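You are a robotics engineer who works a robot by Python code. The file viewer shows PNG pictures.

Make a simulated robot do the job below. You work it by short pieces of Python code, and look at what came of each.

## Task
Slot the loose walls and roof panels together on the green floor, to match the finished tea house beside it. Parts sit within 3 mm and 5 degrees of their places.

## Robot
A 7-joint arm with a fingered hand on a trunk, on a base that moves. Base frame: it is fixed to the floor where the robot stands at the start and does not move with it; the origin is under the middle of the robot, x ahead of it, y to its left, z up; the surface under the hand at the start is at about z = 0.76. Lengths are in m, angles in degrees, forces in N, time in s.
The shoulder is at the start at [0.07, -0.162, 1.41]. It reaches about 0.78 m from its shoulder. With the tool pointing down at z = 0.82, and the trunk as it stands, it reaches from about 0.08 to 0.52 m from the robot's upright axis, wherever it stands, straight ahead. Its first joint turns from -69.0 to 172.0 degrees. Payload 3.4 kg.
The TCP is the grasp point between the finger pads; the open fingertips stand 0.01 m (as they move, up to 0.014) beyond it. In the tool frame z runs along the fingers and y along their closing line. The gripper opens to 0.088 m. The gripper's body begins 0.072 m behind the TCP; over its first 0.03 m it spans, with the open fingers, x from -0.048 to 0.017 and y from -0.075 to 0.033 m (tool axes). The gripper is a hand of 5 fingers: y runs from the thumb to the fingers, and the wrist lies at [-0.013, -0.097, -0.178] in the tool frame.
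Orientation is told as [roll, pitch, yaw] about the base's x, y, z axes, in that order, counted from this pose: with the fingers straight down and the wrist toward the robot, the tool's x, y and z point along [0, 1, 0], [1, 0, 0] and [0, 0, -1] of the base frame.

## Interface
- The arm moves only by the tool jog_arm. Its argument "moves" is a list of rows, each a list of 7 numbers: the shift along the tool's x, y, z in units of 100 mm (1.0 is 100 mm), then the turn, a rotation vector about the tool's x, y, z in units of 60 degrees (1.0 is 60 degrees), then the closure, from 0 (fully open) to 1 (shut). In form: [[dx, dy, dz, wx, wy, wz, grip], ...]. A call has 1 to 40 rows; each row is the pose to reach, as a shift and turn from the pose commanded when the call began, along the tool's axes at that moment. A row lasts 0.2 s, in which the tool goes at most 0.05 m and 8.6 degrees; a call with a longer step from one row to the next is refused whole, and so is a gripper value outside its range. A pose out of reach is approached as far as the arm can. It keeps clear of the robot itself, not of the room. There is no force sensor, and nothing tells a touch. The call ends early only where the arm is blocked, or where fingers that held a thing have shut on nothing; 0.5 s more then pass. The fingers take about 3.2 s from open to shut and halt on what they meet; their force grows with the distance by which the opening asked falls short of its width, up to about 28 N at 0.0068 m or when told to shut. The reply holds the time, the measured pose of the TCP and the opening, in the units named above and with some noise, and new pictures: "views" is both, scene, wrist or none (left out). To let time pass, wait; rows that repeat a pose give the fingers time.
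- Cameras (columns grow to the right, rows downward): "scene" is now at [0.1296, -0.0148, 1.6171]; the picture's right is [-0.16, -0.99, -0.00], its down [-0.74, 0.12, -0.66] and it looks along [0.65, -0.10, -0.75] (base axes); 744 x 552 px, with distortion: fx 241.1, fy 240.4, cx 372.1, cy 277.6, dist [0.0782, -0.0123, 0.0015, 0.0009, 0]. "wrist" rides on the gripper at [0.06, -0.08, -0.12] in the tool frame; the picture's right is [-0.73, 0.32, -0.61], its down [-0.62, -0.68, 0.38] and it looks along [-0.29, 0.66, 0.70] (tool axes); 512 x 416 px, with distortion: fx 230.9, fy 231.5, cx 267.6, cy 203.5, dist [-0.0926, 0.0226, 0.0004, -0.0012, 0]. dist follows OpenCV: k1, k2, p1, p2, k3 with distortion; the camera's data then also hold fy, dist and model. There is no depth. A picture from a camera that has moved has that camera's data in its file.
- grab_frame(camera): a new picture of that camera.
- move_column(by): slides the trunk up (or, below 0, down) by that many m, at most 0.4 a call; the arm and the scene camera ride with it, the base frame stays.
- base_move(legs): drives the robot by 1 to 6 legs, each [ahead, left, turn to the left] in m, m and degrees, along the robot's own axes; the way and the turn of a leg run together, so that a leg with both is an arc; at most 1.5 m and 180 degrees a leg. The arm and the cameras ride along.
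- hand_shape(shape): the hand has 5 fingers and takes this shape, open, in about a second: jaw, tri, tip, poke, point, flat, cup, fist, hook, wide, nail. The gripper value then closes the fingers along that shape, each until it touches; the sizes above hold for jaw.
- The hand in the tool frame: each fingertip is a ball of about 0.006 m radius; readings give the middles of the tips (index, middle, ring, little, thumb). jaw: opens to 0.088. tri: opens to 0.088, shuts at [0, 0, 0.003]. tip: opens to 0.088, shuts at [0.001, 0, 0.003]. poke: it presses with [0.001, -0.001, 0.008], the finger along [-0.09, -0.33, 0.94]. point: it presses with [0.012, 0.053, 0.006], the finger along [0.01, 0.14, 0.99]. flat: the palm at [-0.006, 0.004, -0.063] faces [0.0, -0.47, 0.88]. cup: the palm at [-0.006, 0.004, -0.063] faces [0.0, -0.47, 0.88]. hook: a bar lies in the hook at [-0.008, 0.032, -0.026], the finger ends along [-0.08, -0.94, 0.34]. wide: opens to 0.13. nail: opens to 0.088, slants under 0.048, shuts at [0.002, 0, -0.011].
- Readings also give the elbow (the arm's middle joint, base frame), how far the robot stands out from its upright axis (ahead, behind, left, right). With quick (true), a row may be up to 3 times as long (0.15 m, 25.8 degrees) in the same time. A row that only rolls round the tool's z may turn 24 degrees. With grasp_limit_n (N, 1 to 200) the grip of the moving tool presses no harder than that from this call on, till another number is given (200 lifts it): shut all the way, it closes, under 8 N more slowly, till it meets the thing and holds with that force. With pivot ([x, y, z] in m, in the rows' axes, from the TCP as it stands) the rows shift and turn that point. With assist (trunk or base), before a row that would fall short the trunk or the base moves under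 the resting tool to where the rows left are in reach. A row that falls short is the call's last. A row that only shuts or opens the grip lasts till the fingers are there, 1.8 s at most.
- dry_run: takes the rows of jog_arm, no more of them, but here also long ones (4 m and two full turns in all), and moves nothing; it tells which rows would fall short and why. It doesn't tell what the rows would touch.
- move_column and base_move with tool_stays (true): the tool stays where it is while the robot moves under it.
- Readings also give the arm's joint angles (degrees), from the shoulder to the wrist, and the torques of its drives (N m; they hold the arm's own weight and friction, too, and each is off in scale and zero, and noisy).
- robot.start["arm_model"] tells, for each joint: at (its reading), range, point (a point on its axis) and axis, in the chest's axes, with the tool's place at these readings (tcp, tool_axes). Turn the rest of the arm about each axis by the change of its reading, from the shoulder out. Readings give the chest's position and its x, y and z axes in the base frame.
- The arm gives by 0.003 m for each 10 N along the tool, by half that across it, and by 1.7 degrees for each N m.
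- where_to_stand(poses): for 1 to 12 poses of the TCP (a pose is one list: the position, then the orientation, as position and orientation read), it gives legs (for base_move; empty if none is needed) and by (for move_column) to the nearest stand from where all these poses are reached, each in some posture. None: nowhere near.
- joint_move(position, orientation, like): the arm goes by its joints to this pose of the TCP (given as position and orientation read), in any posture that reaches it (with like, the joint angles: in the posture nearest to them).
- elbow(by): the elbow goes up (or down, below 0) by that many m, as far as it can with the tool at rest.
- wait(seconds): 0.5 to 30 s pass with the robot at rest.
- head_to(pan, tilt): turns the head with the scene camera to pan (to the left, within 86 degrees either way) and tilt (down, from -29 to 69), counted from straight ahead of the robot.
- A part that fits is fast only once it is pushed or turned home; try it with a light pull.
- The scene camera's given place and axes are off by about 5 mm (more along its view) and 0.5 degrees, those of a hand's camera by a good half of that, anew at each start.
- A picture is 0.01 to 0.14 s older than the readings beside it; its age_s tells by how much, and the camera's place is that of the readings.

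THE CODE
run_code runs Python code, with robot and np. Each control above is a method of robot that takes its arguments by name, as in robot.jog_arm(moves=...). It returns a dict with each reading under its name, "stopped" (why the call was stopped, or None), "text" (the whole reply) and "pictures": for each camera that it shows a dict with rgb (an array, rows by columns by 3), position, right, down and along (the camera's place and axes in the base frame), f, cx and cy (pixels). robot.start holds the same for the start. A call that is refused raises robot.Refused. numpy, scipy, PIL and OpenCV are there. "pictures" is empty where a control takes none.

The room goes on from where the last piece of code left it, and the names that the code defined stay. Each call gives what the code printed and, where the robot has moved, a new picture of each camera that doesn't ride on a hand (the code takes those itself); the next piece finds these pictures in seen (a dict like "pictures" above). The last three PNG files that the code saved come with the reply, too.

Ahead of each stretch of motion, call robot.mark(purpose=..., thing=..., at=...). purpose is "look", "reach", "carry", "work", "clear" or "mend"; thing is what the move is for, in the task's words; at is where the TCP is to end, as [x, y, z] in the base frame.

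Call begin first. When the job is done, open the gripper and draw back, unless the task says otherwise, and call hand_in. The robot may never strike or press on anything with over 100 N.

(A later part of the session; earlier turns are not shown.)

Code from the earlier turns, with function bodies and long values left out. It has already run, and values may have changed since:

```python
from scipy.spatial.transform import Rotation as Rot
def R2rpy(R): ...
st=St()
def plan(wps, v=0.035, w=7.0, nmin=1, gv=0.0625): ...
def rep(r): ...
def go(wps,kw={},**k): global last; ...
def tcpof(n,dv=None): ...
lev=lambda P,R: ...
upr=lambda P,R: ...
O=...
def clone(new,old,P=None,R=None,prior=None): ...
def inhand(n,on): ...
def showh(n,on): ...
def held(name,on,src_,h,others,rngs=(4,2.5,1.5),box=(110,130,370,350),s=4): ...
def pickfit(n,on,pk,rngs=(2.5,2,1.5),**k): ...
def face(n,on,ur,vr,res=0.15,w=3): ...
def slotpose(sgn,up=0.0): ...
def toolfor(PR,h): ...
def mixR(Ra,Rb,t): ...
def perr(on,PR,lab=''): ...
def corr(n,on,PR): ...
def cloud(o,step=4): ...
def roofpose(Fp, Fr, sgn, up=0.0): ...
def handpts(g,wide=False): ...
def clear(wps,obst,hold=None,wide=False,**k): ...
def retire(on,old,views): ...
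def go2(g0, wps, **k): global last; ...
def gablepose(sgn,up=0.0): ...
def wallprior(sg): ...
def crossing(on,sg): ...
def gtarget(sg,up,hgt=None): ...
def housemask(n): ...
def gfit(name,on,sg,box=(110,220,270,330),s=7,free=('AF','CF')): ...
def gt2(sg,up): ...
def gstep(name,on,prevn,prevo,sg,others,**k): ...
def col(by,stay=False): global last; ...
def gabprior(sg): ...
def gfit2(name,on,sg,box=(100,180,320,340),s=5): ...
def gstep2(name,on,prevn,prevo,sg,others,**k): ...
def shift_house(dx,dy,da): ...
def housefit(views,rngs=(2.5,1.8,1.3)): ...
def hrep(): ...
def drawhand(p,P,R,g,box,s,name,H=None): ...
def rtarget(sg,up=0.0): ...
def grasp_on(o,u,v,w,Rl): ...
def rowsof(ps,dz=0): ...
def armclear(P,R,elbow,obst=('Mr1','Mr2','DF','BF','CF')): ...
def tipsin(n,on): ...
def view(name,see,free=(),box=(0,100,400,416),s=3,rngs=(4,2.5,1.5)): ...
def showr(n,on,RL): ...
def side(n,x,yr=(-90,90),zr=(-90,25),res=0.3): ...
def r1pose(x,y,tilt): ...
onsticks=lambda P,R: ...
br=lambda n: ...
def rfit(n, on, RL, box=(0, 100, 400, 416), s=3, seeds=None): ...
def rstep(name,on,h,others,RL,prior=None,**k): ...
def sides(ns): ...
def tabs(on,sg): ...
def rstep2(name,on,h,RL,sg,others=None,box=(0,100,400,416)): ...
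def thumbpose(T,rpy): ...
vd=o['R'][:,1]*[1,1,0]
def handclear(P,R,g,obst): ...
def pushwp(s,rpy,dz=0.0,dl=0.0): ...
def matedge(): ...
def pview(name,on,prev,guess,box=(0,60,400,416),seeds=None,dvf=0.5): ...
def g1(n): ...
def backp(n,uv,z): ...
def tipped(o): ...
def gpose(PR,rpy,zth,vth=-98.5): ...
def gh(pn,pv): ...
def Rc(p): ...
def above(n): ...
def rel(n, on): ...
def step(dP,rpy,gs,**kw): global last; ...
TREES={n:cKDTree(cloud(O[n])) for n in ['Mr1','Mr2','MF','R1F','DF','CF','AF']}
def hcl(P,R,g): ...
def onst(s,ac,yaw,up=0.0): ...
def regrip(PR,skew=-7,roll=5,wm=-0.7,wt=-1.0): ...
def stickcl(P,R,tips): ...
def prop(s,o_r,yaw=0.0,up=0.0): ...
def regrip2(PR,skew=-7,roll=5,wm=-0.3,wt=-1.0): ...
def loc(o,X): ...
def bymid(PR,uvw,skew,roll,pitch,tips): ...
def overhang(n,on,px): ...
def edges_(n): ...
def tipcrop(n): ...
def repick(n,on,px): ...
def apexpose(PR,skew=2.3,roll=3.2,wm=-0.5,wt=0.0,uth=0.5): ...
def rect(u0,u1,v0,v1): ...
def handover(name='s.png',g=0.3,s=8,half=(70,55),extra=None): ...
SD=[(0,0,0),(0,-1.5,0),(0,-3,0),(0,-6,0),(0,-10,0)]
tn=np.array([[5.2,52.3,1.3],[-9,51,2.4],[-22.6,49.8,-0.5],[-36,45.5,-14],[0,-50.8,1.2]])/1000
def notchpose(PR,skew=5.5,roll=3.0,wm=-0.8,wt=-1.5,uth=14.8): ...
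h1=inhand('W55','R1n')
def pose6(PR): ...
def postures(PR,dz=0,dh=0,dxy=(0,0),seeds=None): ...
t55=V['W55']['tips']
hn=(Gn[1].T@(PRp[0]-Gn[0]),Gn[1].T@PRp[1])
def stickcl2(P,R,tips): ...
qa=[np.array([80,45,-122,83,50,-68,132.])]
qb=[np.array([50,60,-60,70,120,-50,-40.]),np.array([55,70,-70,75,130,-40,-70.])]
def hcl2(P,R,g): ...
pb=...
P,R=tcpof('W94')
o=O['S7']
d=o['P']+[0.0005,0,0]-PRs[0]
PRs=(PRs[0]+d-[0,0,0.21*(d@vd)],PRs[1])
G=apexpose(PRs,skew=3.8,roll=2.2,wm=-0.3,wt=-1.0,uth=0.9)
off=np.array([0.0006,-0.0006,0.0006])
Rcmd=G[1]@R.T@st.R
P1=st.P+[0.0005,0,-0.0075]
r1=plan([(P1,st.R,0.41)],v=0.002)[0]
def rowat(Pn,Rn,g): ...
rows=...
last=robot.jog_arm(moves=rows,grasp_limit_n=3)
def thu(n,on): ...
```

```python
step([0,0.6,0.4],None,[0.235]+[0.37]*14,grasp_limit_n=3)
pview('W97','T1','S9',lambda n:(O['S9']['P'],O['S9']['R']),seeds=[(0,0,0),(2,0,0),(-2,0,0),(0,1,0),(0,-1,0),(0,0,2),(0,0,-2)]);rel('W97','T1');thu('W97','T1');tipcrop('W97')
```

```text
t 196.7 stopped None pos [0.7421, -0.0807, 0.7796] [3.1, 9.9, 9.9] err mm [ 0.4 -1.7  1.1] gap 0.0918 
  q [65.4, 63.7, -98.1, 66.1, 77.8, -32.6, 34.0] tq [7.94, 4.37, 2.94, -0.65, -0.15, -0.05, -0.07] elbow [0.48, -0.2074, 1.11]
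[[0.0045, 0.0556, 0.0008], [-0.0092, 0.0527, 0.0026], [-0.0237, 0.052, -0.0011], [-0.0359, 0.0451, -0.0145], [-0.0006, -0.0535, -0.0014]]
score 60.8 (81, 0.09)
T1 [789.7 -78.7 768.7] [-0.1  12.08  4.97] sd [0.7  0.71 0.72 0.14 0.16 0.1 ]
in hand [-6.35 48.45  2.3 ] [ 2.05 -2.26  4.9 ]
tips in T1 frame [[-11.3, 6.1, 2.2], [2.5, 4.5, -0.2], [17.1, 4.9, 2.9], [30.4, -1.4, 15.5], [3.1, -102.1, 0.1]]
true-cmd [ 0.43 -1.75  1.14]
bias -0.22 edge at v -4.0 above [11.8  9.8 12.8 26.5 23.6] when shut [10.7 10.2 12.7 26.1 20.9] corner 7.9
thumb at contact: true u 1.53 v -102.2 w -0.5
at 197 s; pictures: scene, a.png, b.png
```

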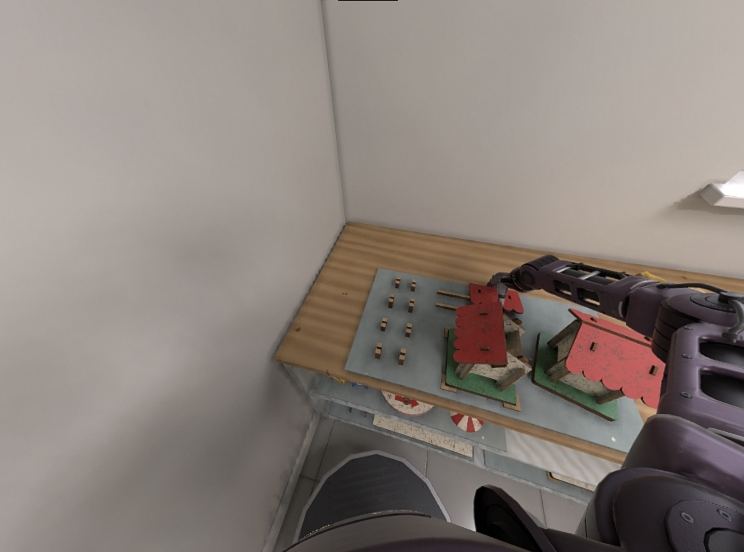

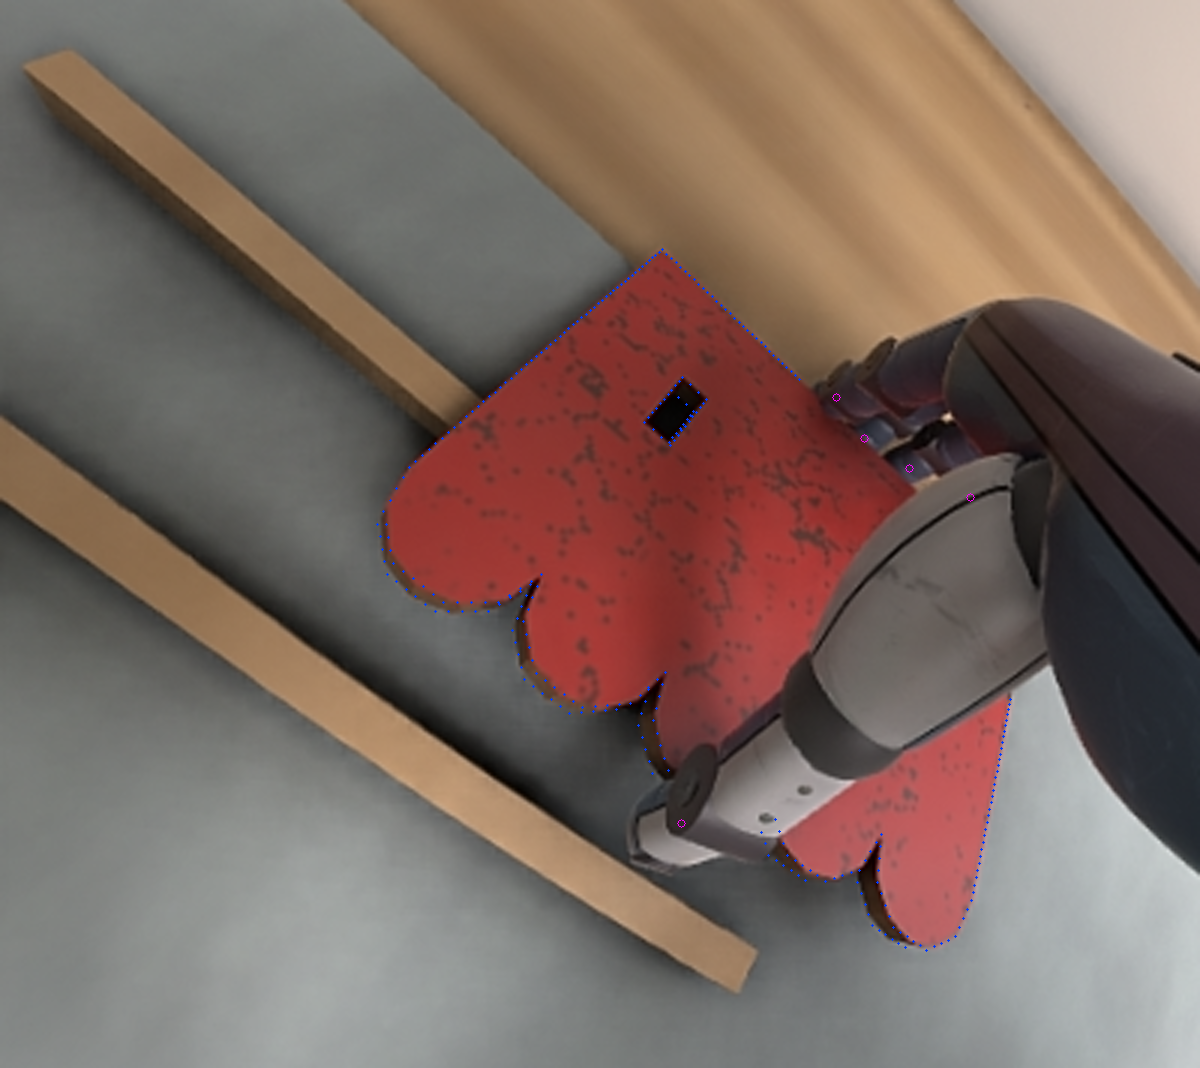

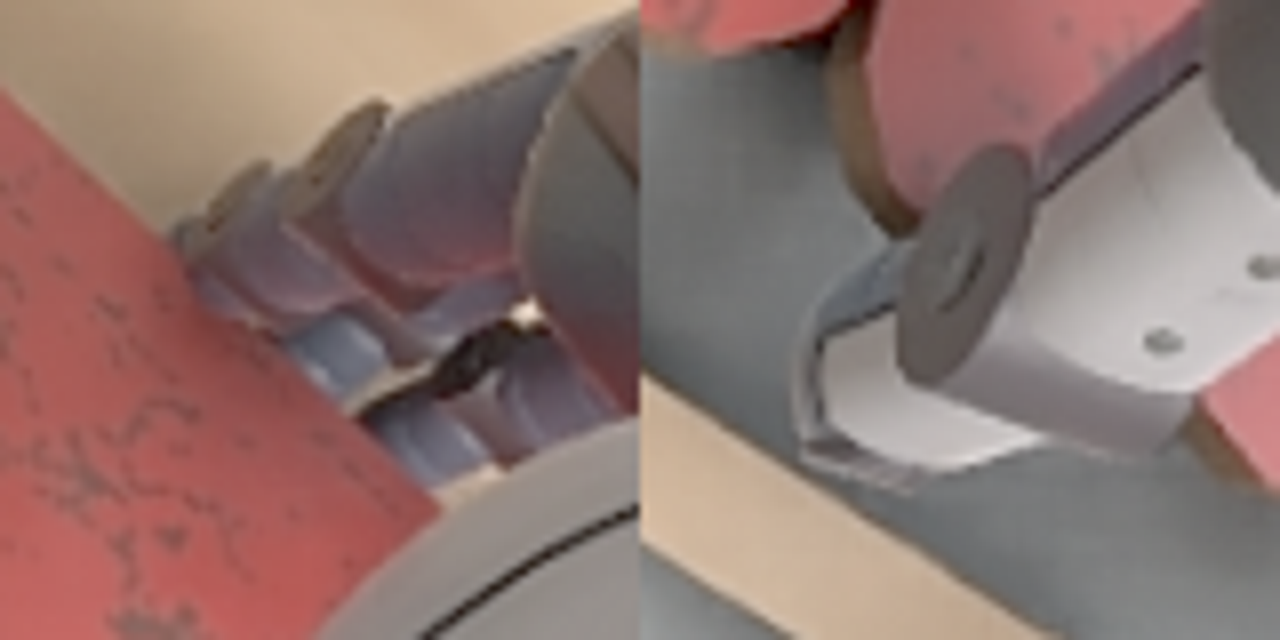

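```python
robot.mark(purpose='carry',thing='second roof panel',at=[0.523,-0.094,0.912])
go([(st.P+[0,0,0.003],st.R,0.37,0.0007),(st.P+[0.0005,0,0.011],st.R,0.37,0.002)],v=0.002)
print(last['fingertips'])
pview('W98','T2','T1',gh('T1','W97'),seeds=SD+[(0,-2,3),(0,-2,-3)]);thu('W98','T2');tipcrop('W98')
```

```text
t 198.9 stopped None pos [0.7418, -0.0804, 0.7904] [3.1, 10.0, 9.9] err mm [-0.4 -1.4  0.9] gap 0.0908 
  q [66.6, 64.7, -97.6, 67.7, 77.5, -34.3, 34.1] tq [10.03, 4.51, 4.38, -0.4, -0.07, 0.35, 0.01] elbow [0.4758, -0.2098, 1.1137]
[[0.0051, 0.0527, 0.001], [-0.0091, 0.0522, 0.0021], [-0.0237, 0.052, -0.0011], [-0.0359, 0.0451, -0.0145], [-0.001, -0.0542, -0.0004]]
score 58.4 (88, 0.11)
T2 [788.7 -78.3 776.3] [-5.76 13.6   5.61] sd [0.7  0.71 0.72 0.14 0.17 0.1 ]
in hand [-6.33 48.32  5.51] [ 3.7  -7.98  4.11]
tips in T2 frame [[-11.0, 3.2, 6.3], [3.0, 3.9, 3.3], [17.8, 4.6, 4.4], [32.2, -2.1, 15.5], [2.4, -102.8, -0.5]]
true-cmd [-0.37 -1.45  0.94]
thumb at contact: true u 0.55 v -102.2 w 0.0
at 199 s; pictures: scene, a.png, b.png
```

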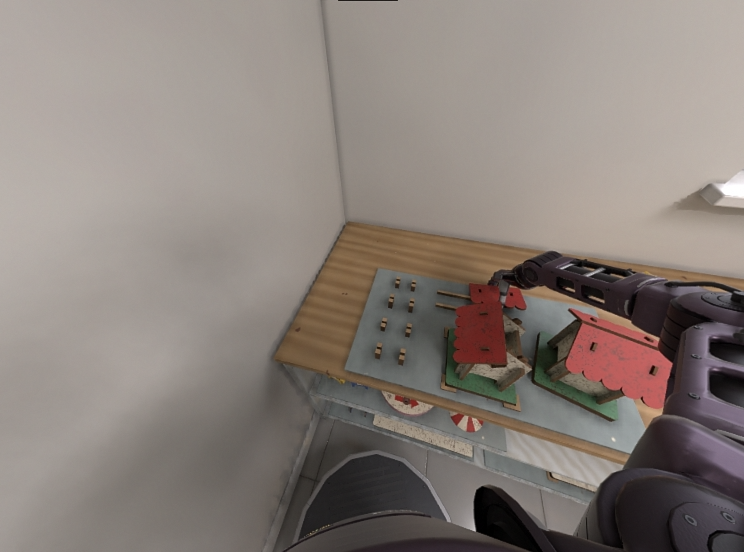

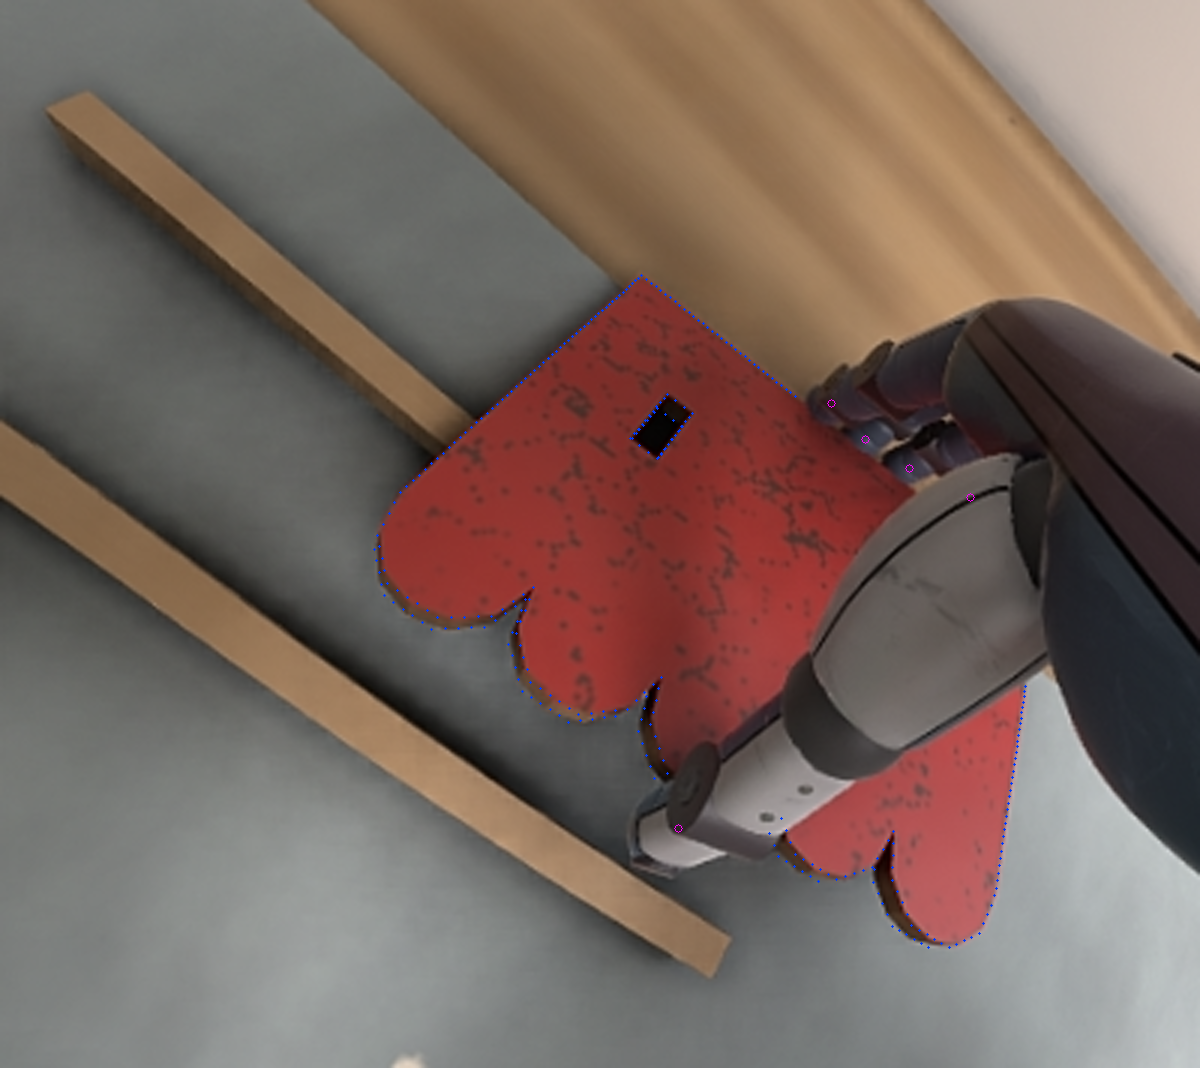

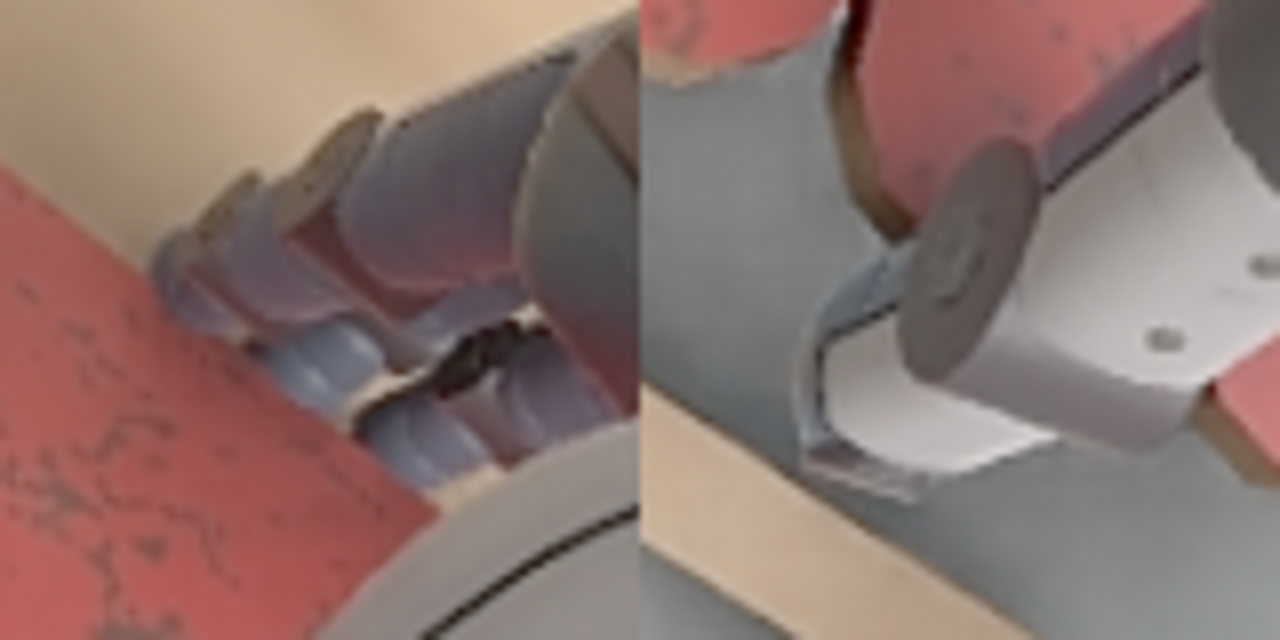

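```python
P,R=tcpof('W98');o=O['T2'];PRs=prop(35,3.6,yaw=0.3)
d=o['P']+[0.0005,0,0]-PRs[0];d[2]=0;PRs=(PRs[0]+d-[0,0,0.21*(d@vd)],PRs[1]);print(PRs[0])
tc=np.array([[5,53.3,0.3],[-9,53.5,1.5],[-23,53.8,-2.0],[-36,47,-14.3],[0,-53.8,-1.0]])/1000
G=apexpose(PRs,skew=-1.0,roll=3.0,wm=-0.5,wt=-0.6,uth=0.9)
off=np.array([-0.0003,-0.0017,0.0004]);Rcmd=G[1]@R.T@st.R
robot.mark(purpose='mend',thing='second roof panel',at=G[0].round(4).tolist())
P1=st.P+[0.0005,0,-0.009];r1=plan([(P1,st.R,0.37)],v=0.0023)[0]
rows=r1+[r1[-1],r1[-1][:6]+[0.19]]+[rowat(P1+(G[0]-off-P1)*f,mixR(st.R,Rcmd,f),0.19) for f in(0.3,0.7,1)]+[rowat(G[0]-off,Rcmd,0.22)]
last=robot.jog_arm(moves=rows);st.P,st.R,st.g=G[0]-off,Rcmd,0.22;rep(last);print(last['fingertips'])
if last['stopped']: print(last['text'])
pview('W99','T3','T2',lambda n:PRs);rel('W99','T3');thu('W99','T3')
```

```text
[ 0.7892 -0.0783  0.769 ]
contact tips [[-2.3, 4.2, 1.4], [11.6, 4.2, -0.5], [25.8, 4.1, 2.3], [39.3, -3.2, 13.7], [0.9, -103.0, -0.6]]
t 202.4 stopped None pos [0.7413, -0.0842, 0.7798] [3.1, 10.5, 4.5] err mm [-0.5 -1.2  0.9] gap 0.1014 
  q [65.3, 63.6, -97.7, 66.4, 74.2, -34.7, 41.9] tq [9.59, 4.42, 4.08, -0.56, -0.11, 0.37, 0.04] elbow [0.4801, -0.2041, 1.1077]
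[[0.005, 0.0562, -0.0009], [-0.0088, 0.0559, -0.0014], [-0.0234, 0.0579, -0.004], [-0.0363, 0.0524, -0.0182], [0.0007, -0.055, -0.0013]]
score 58.4 (81, 0.13)
T3 [789.6 -77.4 768.9] [ 0.07 12.07  5.82] sd [0.7  0.71 0.72 0.14 0.17 0.1 ]
in hand [ 2.85 49.83  2.02] [ 1.6  -3.29 -1.25]
tips in T3 frame [[-1.8, 6.3, 3.2], [12.0, 5.7, 2.9], [26.7, 7.3, 4.7], [40.3, 1.2, 18.0], [-0.0, -104.9, 0.3]]
true-cmd [-0.5  -1.16  0.94]
bias -0.01 edge at v -3.9 above [12.8 12.6 14.  28.3 24.4] when shut [10.2  9.7 12.2 25.6 21.4] corner 8.1
thumb at contact: true u -0.24 v -103.4 w -0.2
at 202 s; pictures: scene, a.png
```

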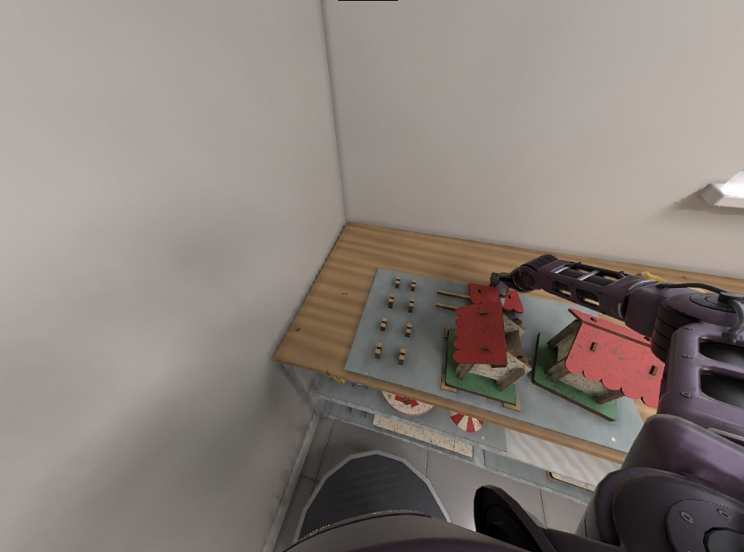

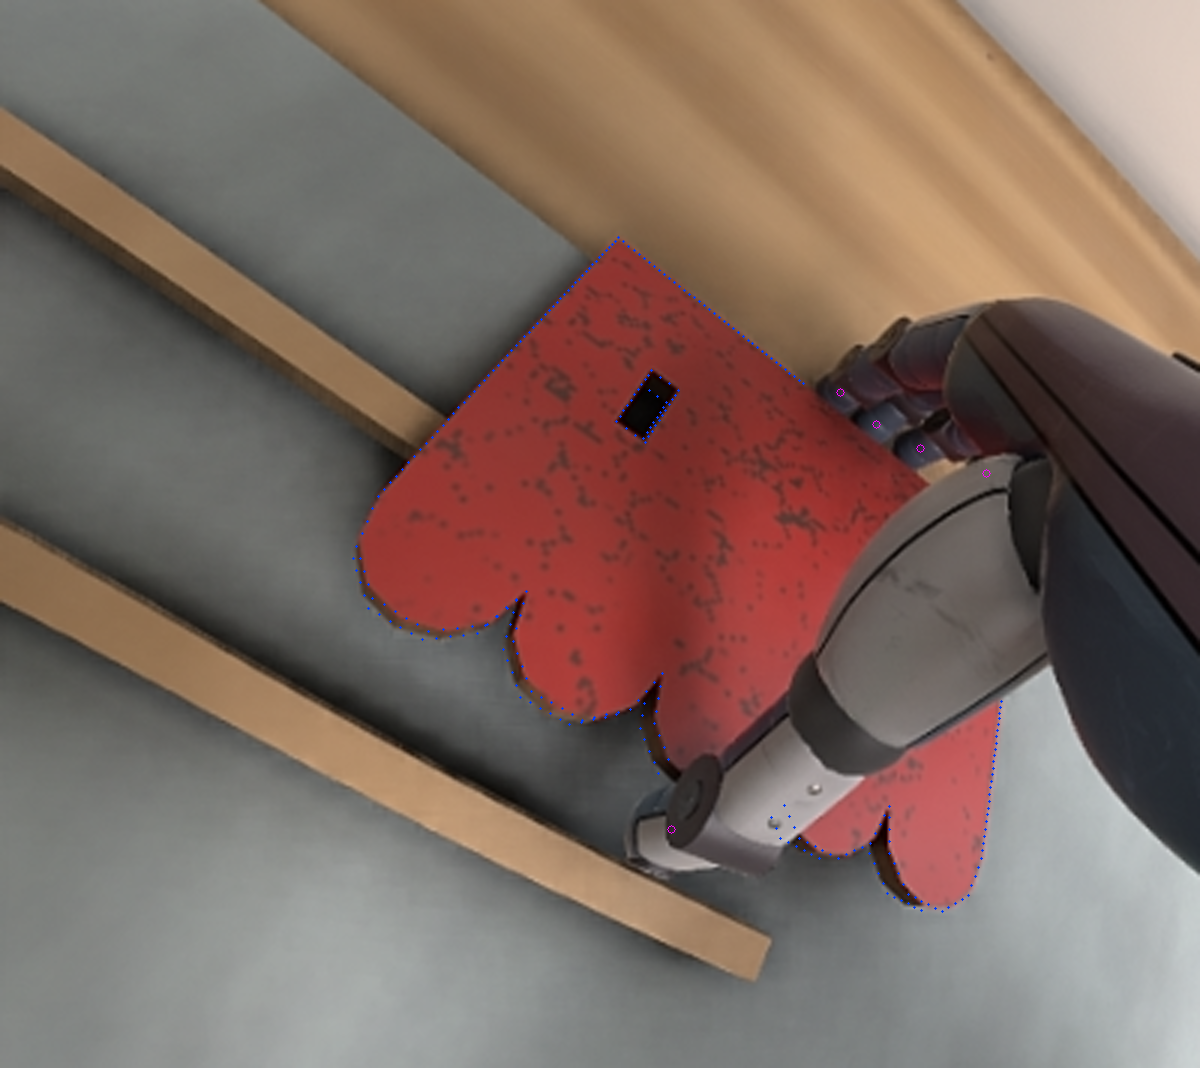

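```python
rp=R2rpy(st.R)
step([0,0,-0.9],(rp[0],rp[1]+0.5,rp[2]),[0.22])
pview('W100','T4','T3',lambda n:(O['T3']['P'],O['T3']['R']),seeds=[(0,0,0),(1,0,0),(0,1,0),(0,-1,0)]);rel('W100','T4');thu('W100','T4')
```

```text
t 202.9 stopped None pos [0.742, -0.0848, 0.7782] [3.3, 11.0, 4.4] err mm [ 0.2 -1.8  0.2] gap 0.1012 
  q [65.3, 63.3, -97.6, 65.8, 75.1, -35.1, 40.9] tq [9.51, 3.73, 4.12, -0.79, -0.04, 0.23, 0.02] elbow [0.4767, -0.2036, 1.1083]
[[0.005, 0.0562, -0.0009], [-0.0088, 0.0559, -0.0014], [-0.0234, 0.0579, -0.004], [-0.0363, 0.0526, -0.0198], [0.0003, -0.0566, -0.0023]]
score 60.1 (82, 0.12)
T4 [790.4 -78.1 768. ] [ 0.33 12.09  5.71] sd [0.7  0.71 0.72 0.14 0.17 0.1 ]
in hand [ 2.94 49.83  0.92] [ 1.13 -3.23 -1.24]
tips in T4 frame [[-1.8, 6.4, 2.1], [12.0, 5.8, 1.8], [26.8, 7.4, 3.6], [40.4, 1.5, 18.5], [0.4, -106.5, 1.0]]
true-cmd [ 0.2  -1.76  0.24]
bias -0.77 edge at v -4.7 above [11.5 11.3 12.6 28.4 25.3] when shut [ 9.   8.4 10.8 24.2 21. ] corner 8.3
thumb at contact: true u -0.17 v -103.4 w -0.4
at 203 s; pictures: scene, a.png
```

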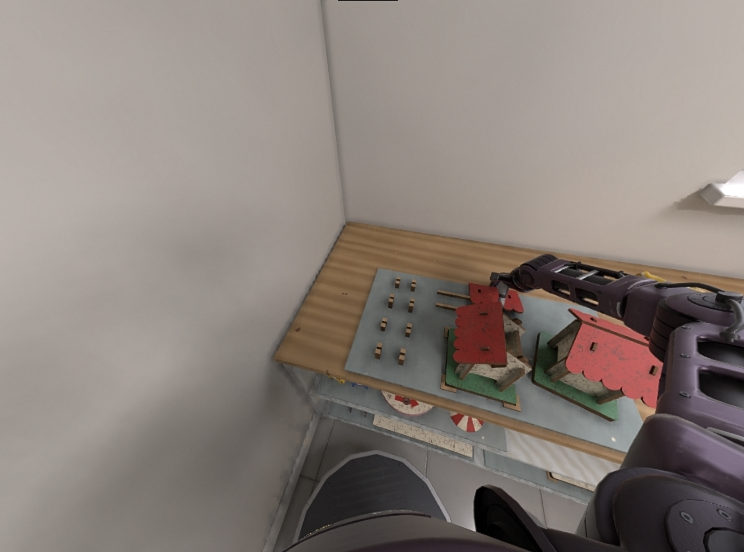

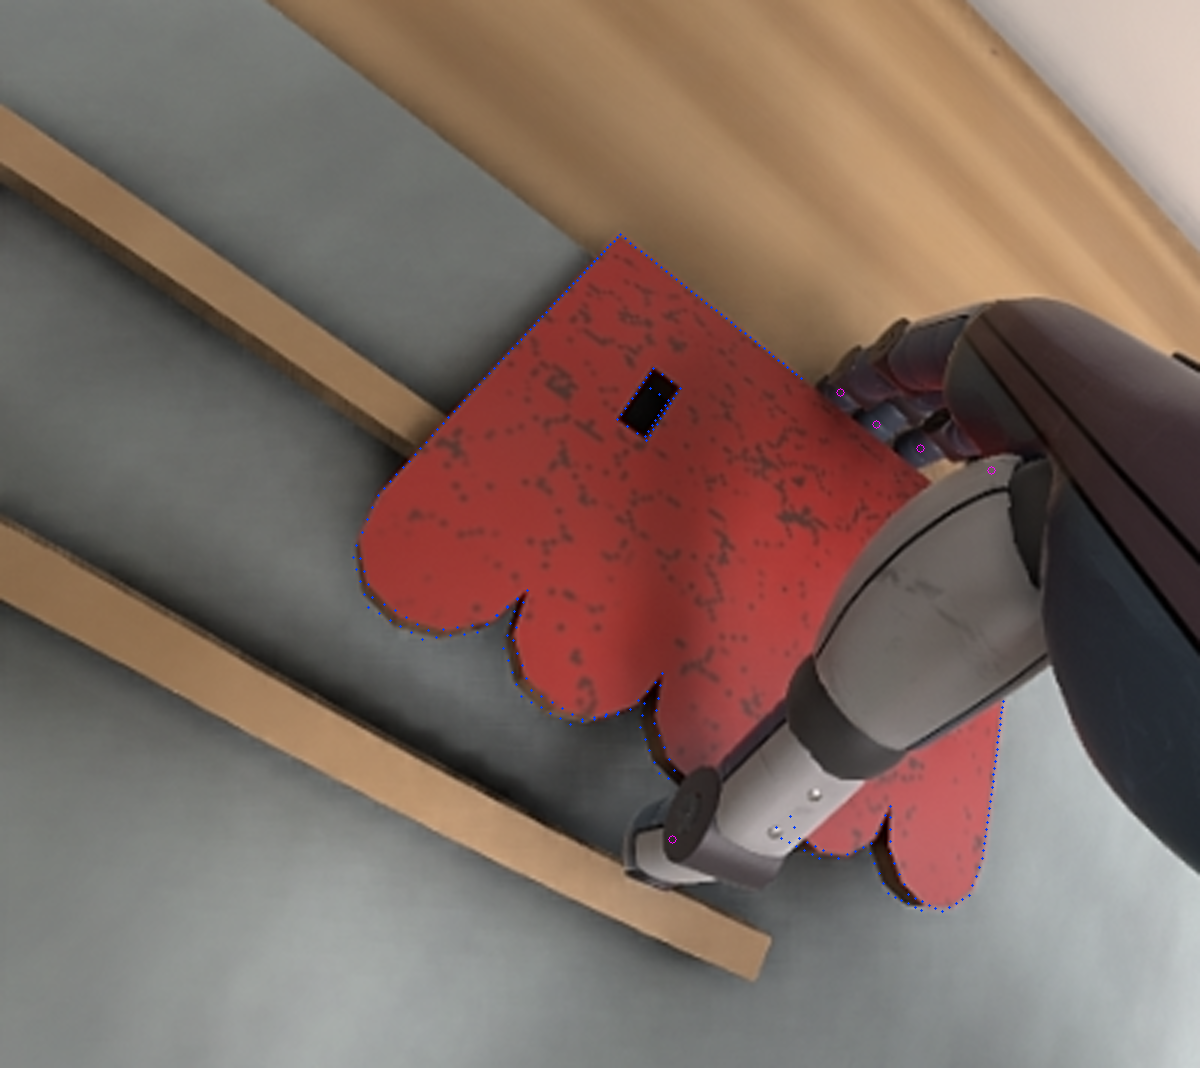

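```python
step([0,0,0],None,[0.29]*7,grasp_limit_n=2.5)
pview('W101','T5','T4',lambda n:(O['T4']['P'],O['T4']['R']),seeds=[(0,0,0),(2,0,0),(-2,0,0),(0,1,0),(0,-1,0),(0,0,2),(0,0,-2)]);rel('W101','T5');thu('W101','T5');tipcrop('W101')
```

```text
t 204.7 stopped None pos [0.7418, -0.0848, 0.7784] [3.3, 11.1, 4.4] err mm [ 0.  -1.8  0.4] gap 0.0997 
  q [65.3, 63.3, -97.6, 65.8, 75.2, -35.2, 40.9] tq [9.32, 3.92, 3.86, -0.54, -0.09, 0.31, 0.03] elbow [0.4767, -0.2036, 1.1083]
[[0.0054, 0.0531, 0.0004], [-0.0088, 0.0559, -0.0014], [-0.0226, 0.0547, -0.002], [-0.0359, 0.0479, -0.0161], [-0.0003, -0.0549, -0.0014]]
score 61.1 (85, 0.12)
T5 [789.2 -78.3 768.3] [ 0.19 12.01  5.21] sd [0.7  0.71 0.72 0.14 0.17 0.1 ]
in hand [ 2.77 48.77  0.89] [ 0.94 -3.27 -0.76]
tips in T5 frame [[-2.5, 4.4, 0.7], [11.8, 6.9, 1.7], [25.6, 5.6, 1.5], [39.6, -1.6, 14.7], [1.8, -103.7, 0.5]]
true-cmd [ 0.   -1.76  0.44]
bias -0.71 edge at v -3.4 above [10.9 11.3 11.4 25.7 24.3] when shut [ 9.   8.4 10.9 24.3 21.3] corner 8.4
thumb at contact: true u 0.56 v -102.3 w -0.1
at 205 s; pictures: scene, a.png, b.png
```

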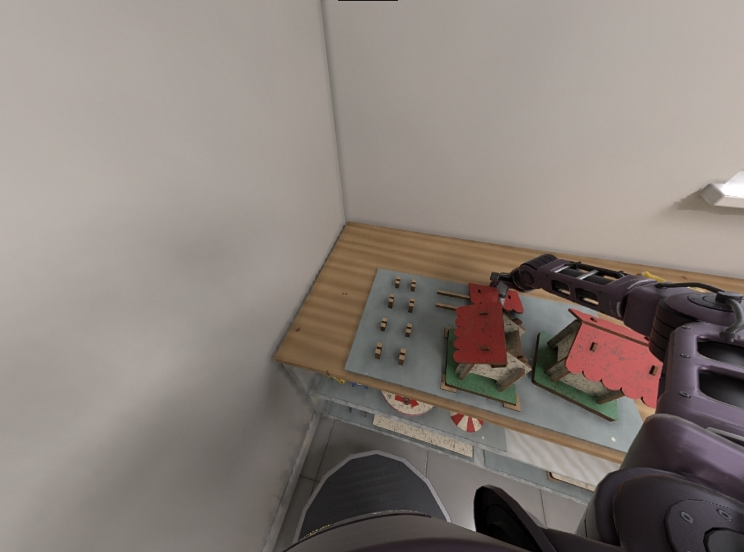

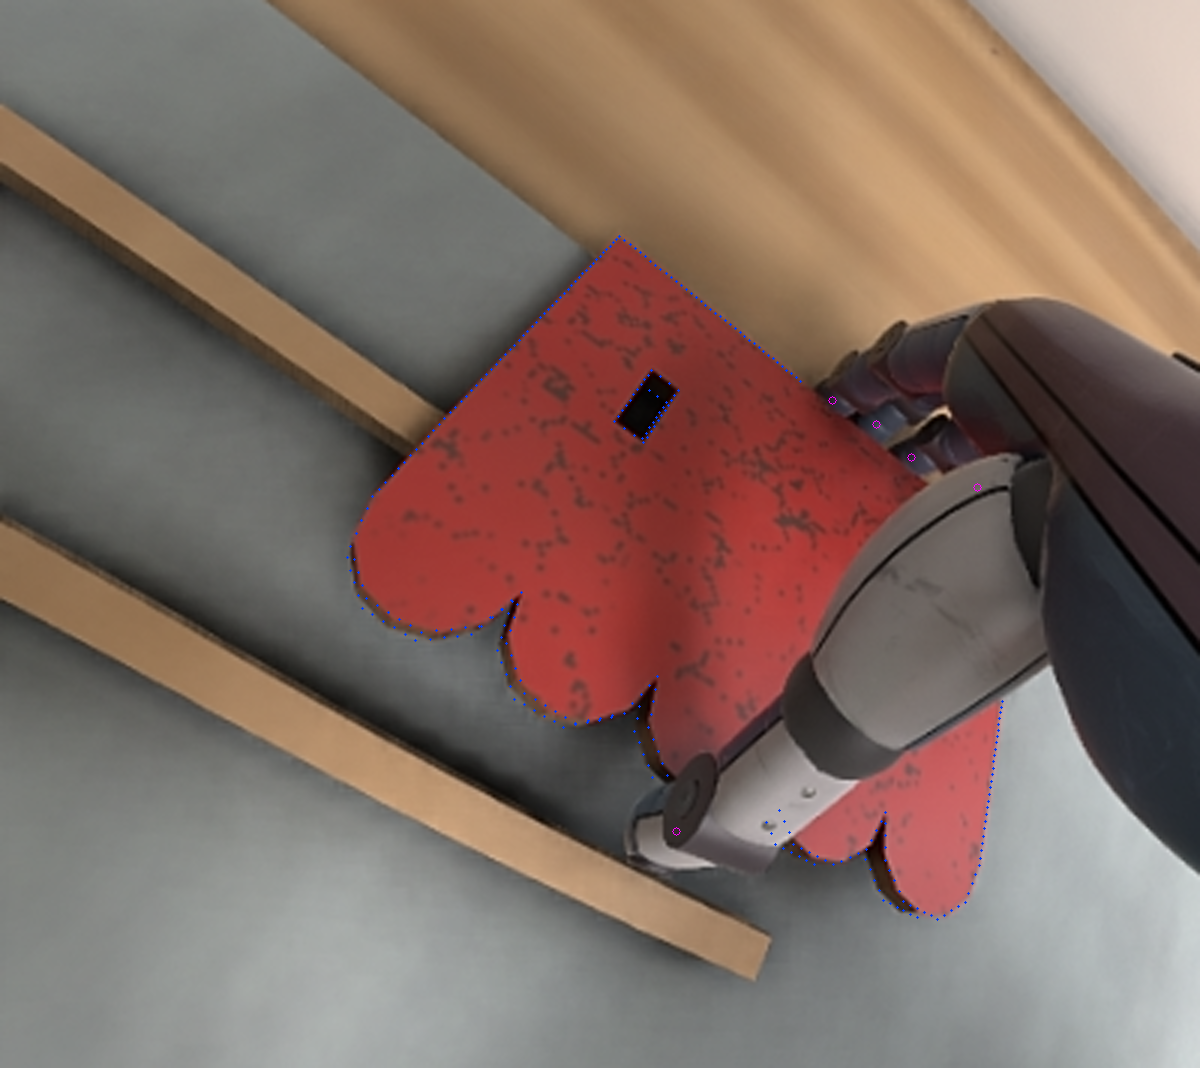

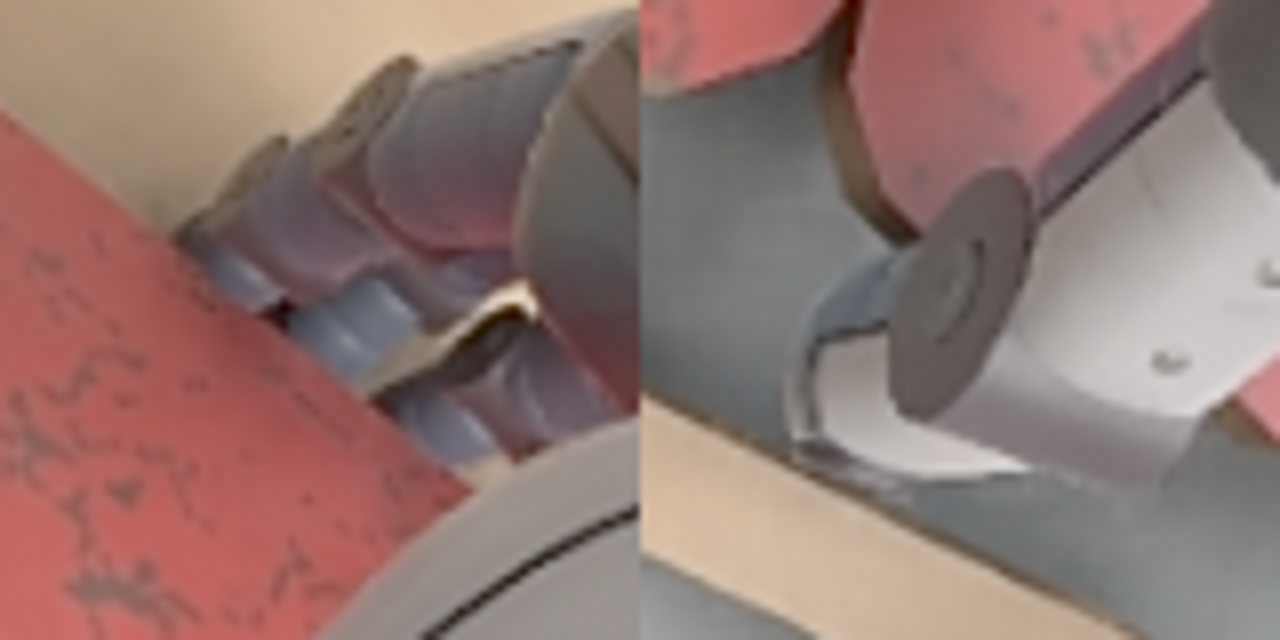

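```python
robot.mark(purpose='carry',thing='second roof panel',at=[0.525,-0.094,0.912])
go([(st.P+[0,0,0.0025],st.R,0.29,0.0007),(st.P+[0.0005,0,0.008],st.R,0.29,0.0015)],v=0.002)
print(last['fingertips'])
pview('W102','T6','T5',gh('T5','W101'),seeds=SD+[(0,-2,3),(0,-2,-3)]);thu('W102','T6');tipcrop('W102')
```

```text
t 206.6 stopped None pos [0.7427, -0.0837, 0.7859] [3.1, 11.1, 4.4] err mm [ 0.4 -0.7 -0.1] gap 0.0978 
  q [66.1, 64.1, -97.3, 67.0, 74.8, -36.2, 41.1] tq [10.18, 4.52, 4.4, -0.32, -0.17, 0.33, 0.07] elbow [0.4789, -0.2059, 1.113]
[[0.0054, 0.0531, 0.0004], [-0.0088, 0.0539, 0.001], [-0.024, 0.0534, -0.0019], [-0.0358, 0.0459, -0.0158], [0.0, -0.0541, -0.0013]]
score 58.8 (80, 0.13)
T6 [789.8 -77.4 773.8] [-4.33 12.22  4.15] sd [0.7  0.71 0.72 0.15 0.17 0.1 ]
in hand [ 2.48 48.84  2.92] [ 1.12 -7.38  0.24]
tips in T6 frame [[-2.6, 4.2, 3.0], [11.4, 5.1, 0.6], [26.9, 4.6, 1.5], [40.4, -3.1, 13.6], [3.3, -103.0, 1.8]]
true-cmd [ 0.4  -0.66 -0.06]
thumb at contact: true u 2.33 v -102.4 w 1.3
at 207 s; pictures: scene, a.png, b.png
```

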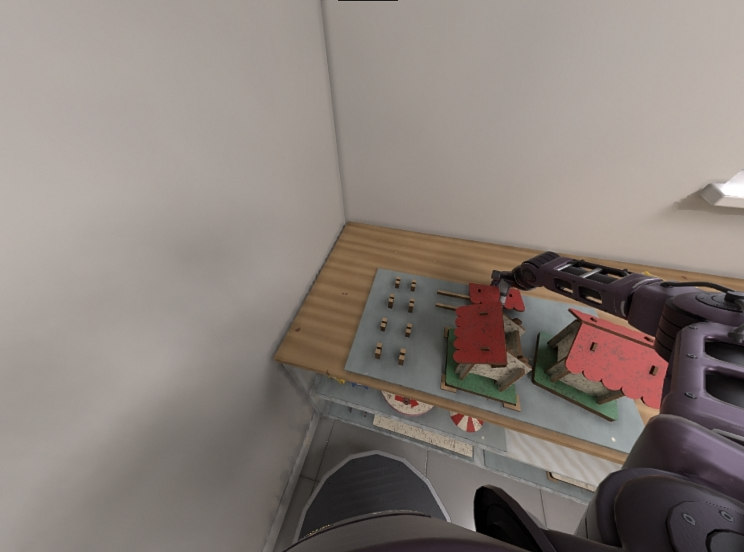

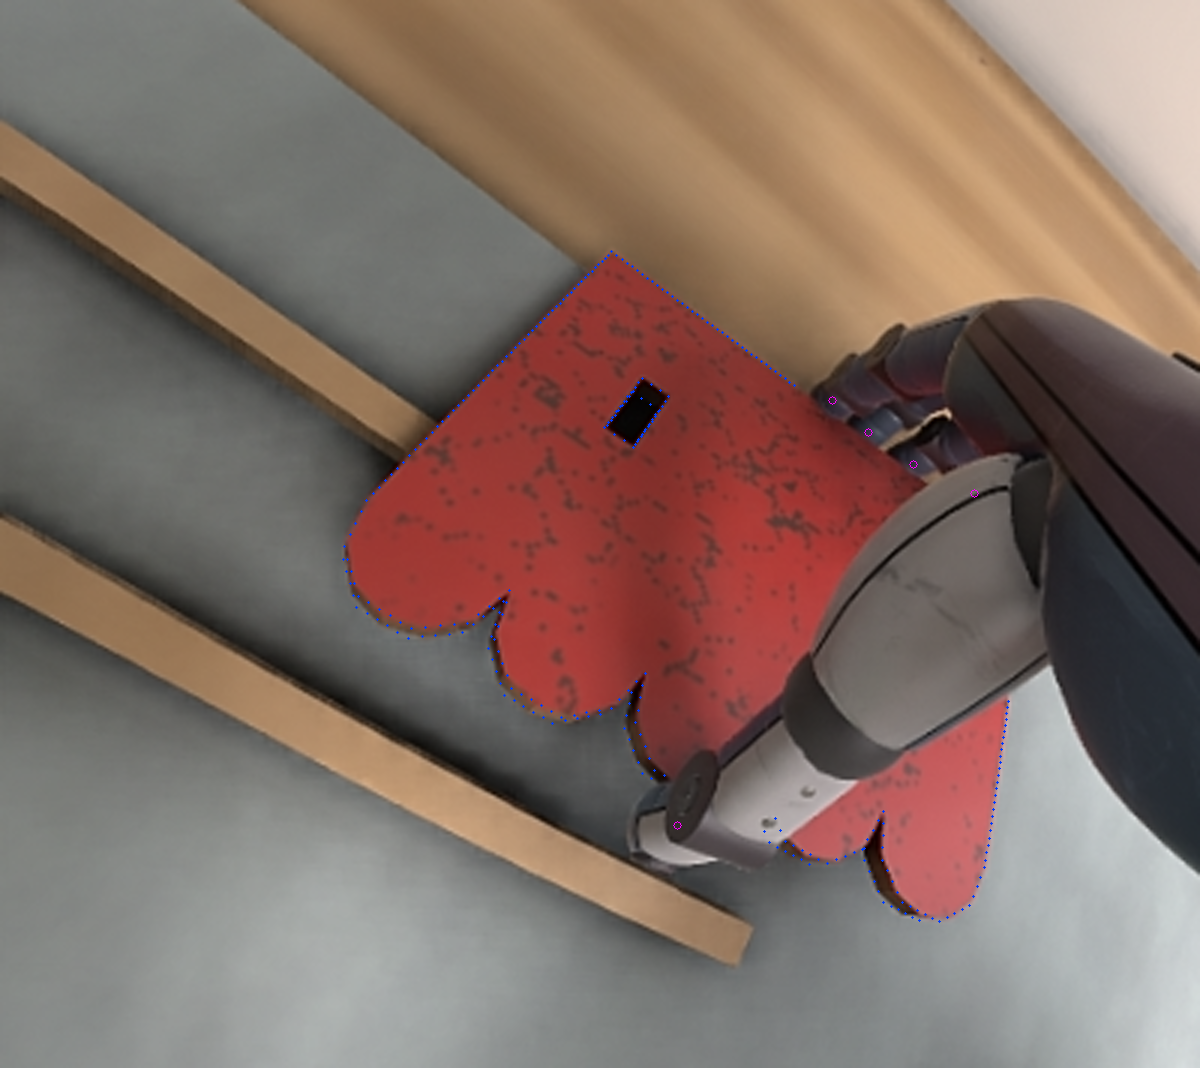

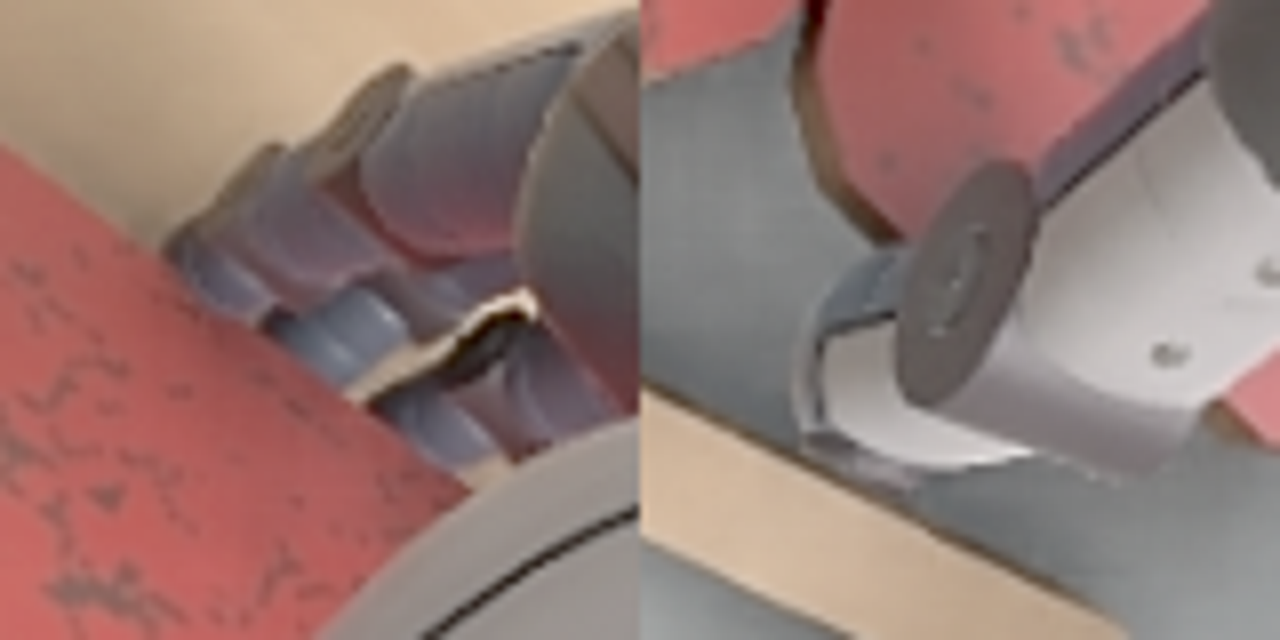

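```python
go([(st.P+[0,0,0.008],st.R,0.29,0.0012)],v=0.002)
print(last['fingertips'])
pview('W103','T7','T6',gh('T6','W102'),seeds=SD+[(0,-2,3),(0,-2,-3)]);thu('W103','T7');tipcrop('W103')
```

```text
t 208.2 stopped None pos [0.743, -0.083, 0.7943] [3.1, 11.1, 4.4] err mm [0.7 0.  0.3] gap 0.0979 
  q [66.8, 64.8, -97.0, 68.1, 74.4, -37.3, 41.4] tq [10.17, 4.51, 4.47, -0.27, -0.21, 0.3, 0.07] elbow [0.4763, -0.2082, 1.1137]
[[0.0049, 0.0526, -0.0002], [-0.0088, 0.0539, 0.001], [-0.024, 0.0534, -0.0019], [-0.0358, 0.0459, -0.0158], [0.0, -0.0541, -0.0013]]
score 58.3 (79, 0.12)
T7 [789.9 -76.7 782.2] [-4.46 12.19  4.18] sd [0.7  0.71 0.72 0.15 0.18 0.1 ]
in hand [ 2.5  48.71  2.89] [ 1.09 -7.51  0.21]
tips in T7 frame [[-2.0, 3.8, 3.5], [11.4, 5.2, 0.5], [26.9, 4.7, 1.4], [40.4, -3.0, 13.5], [3.3, -102.9, 1.9]]
true-cmd [0.7  0.04 0.34]
thumb at contact: true u 2.30 v -102.2 w 1.4
at 208 s; pictures: scene, a.png, b.png
```

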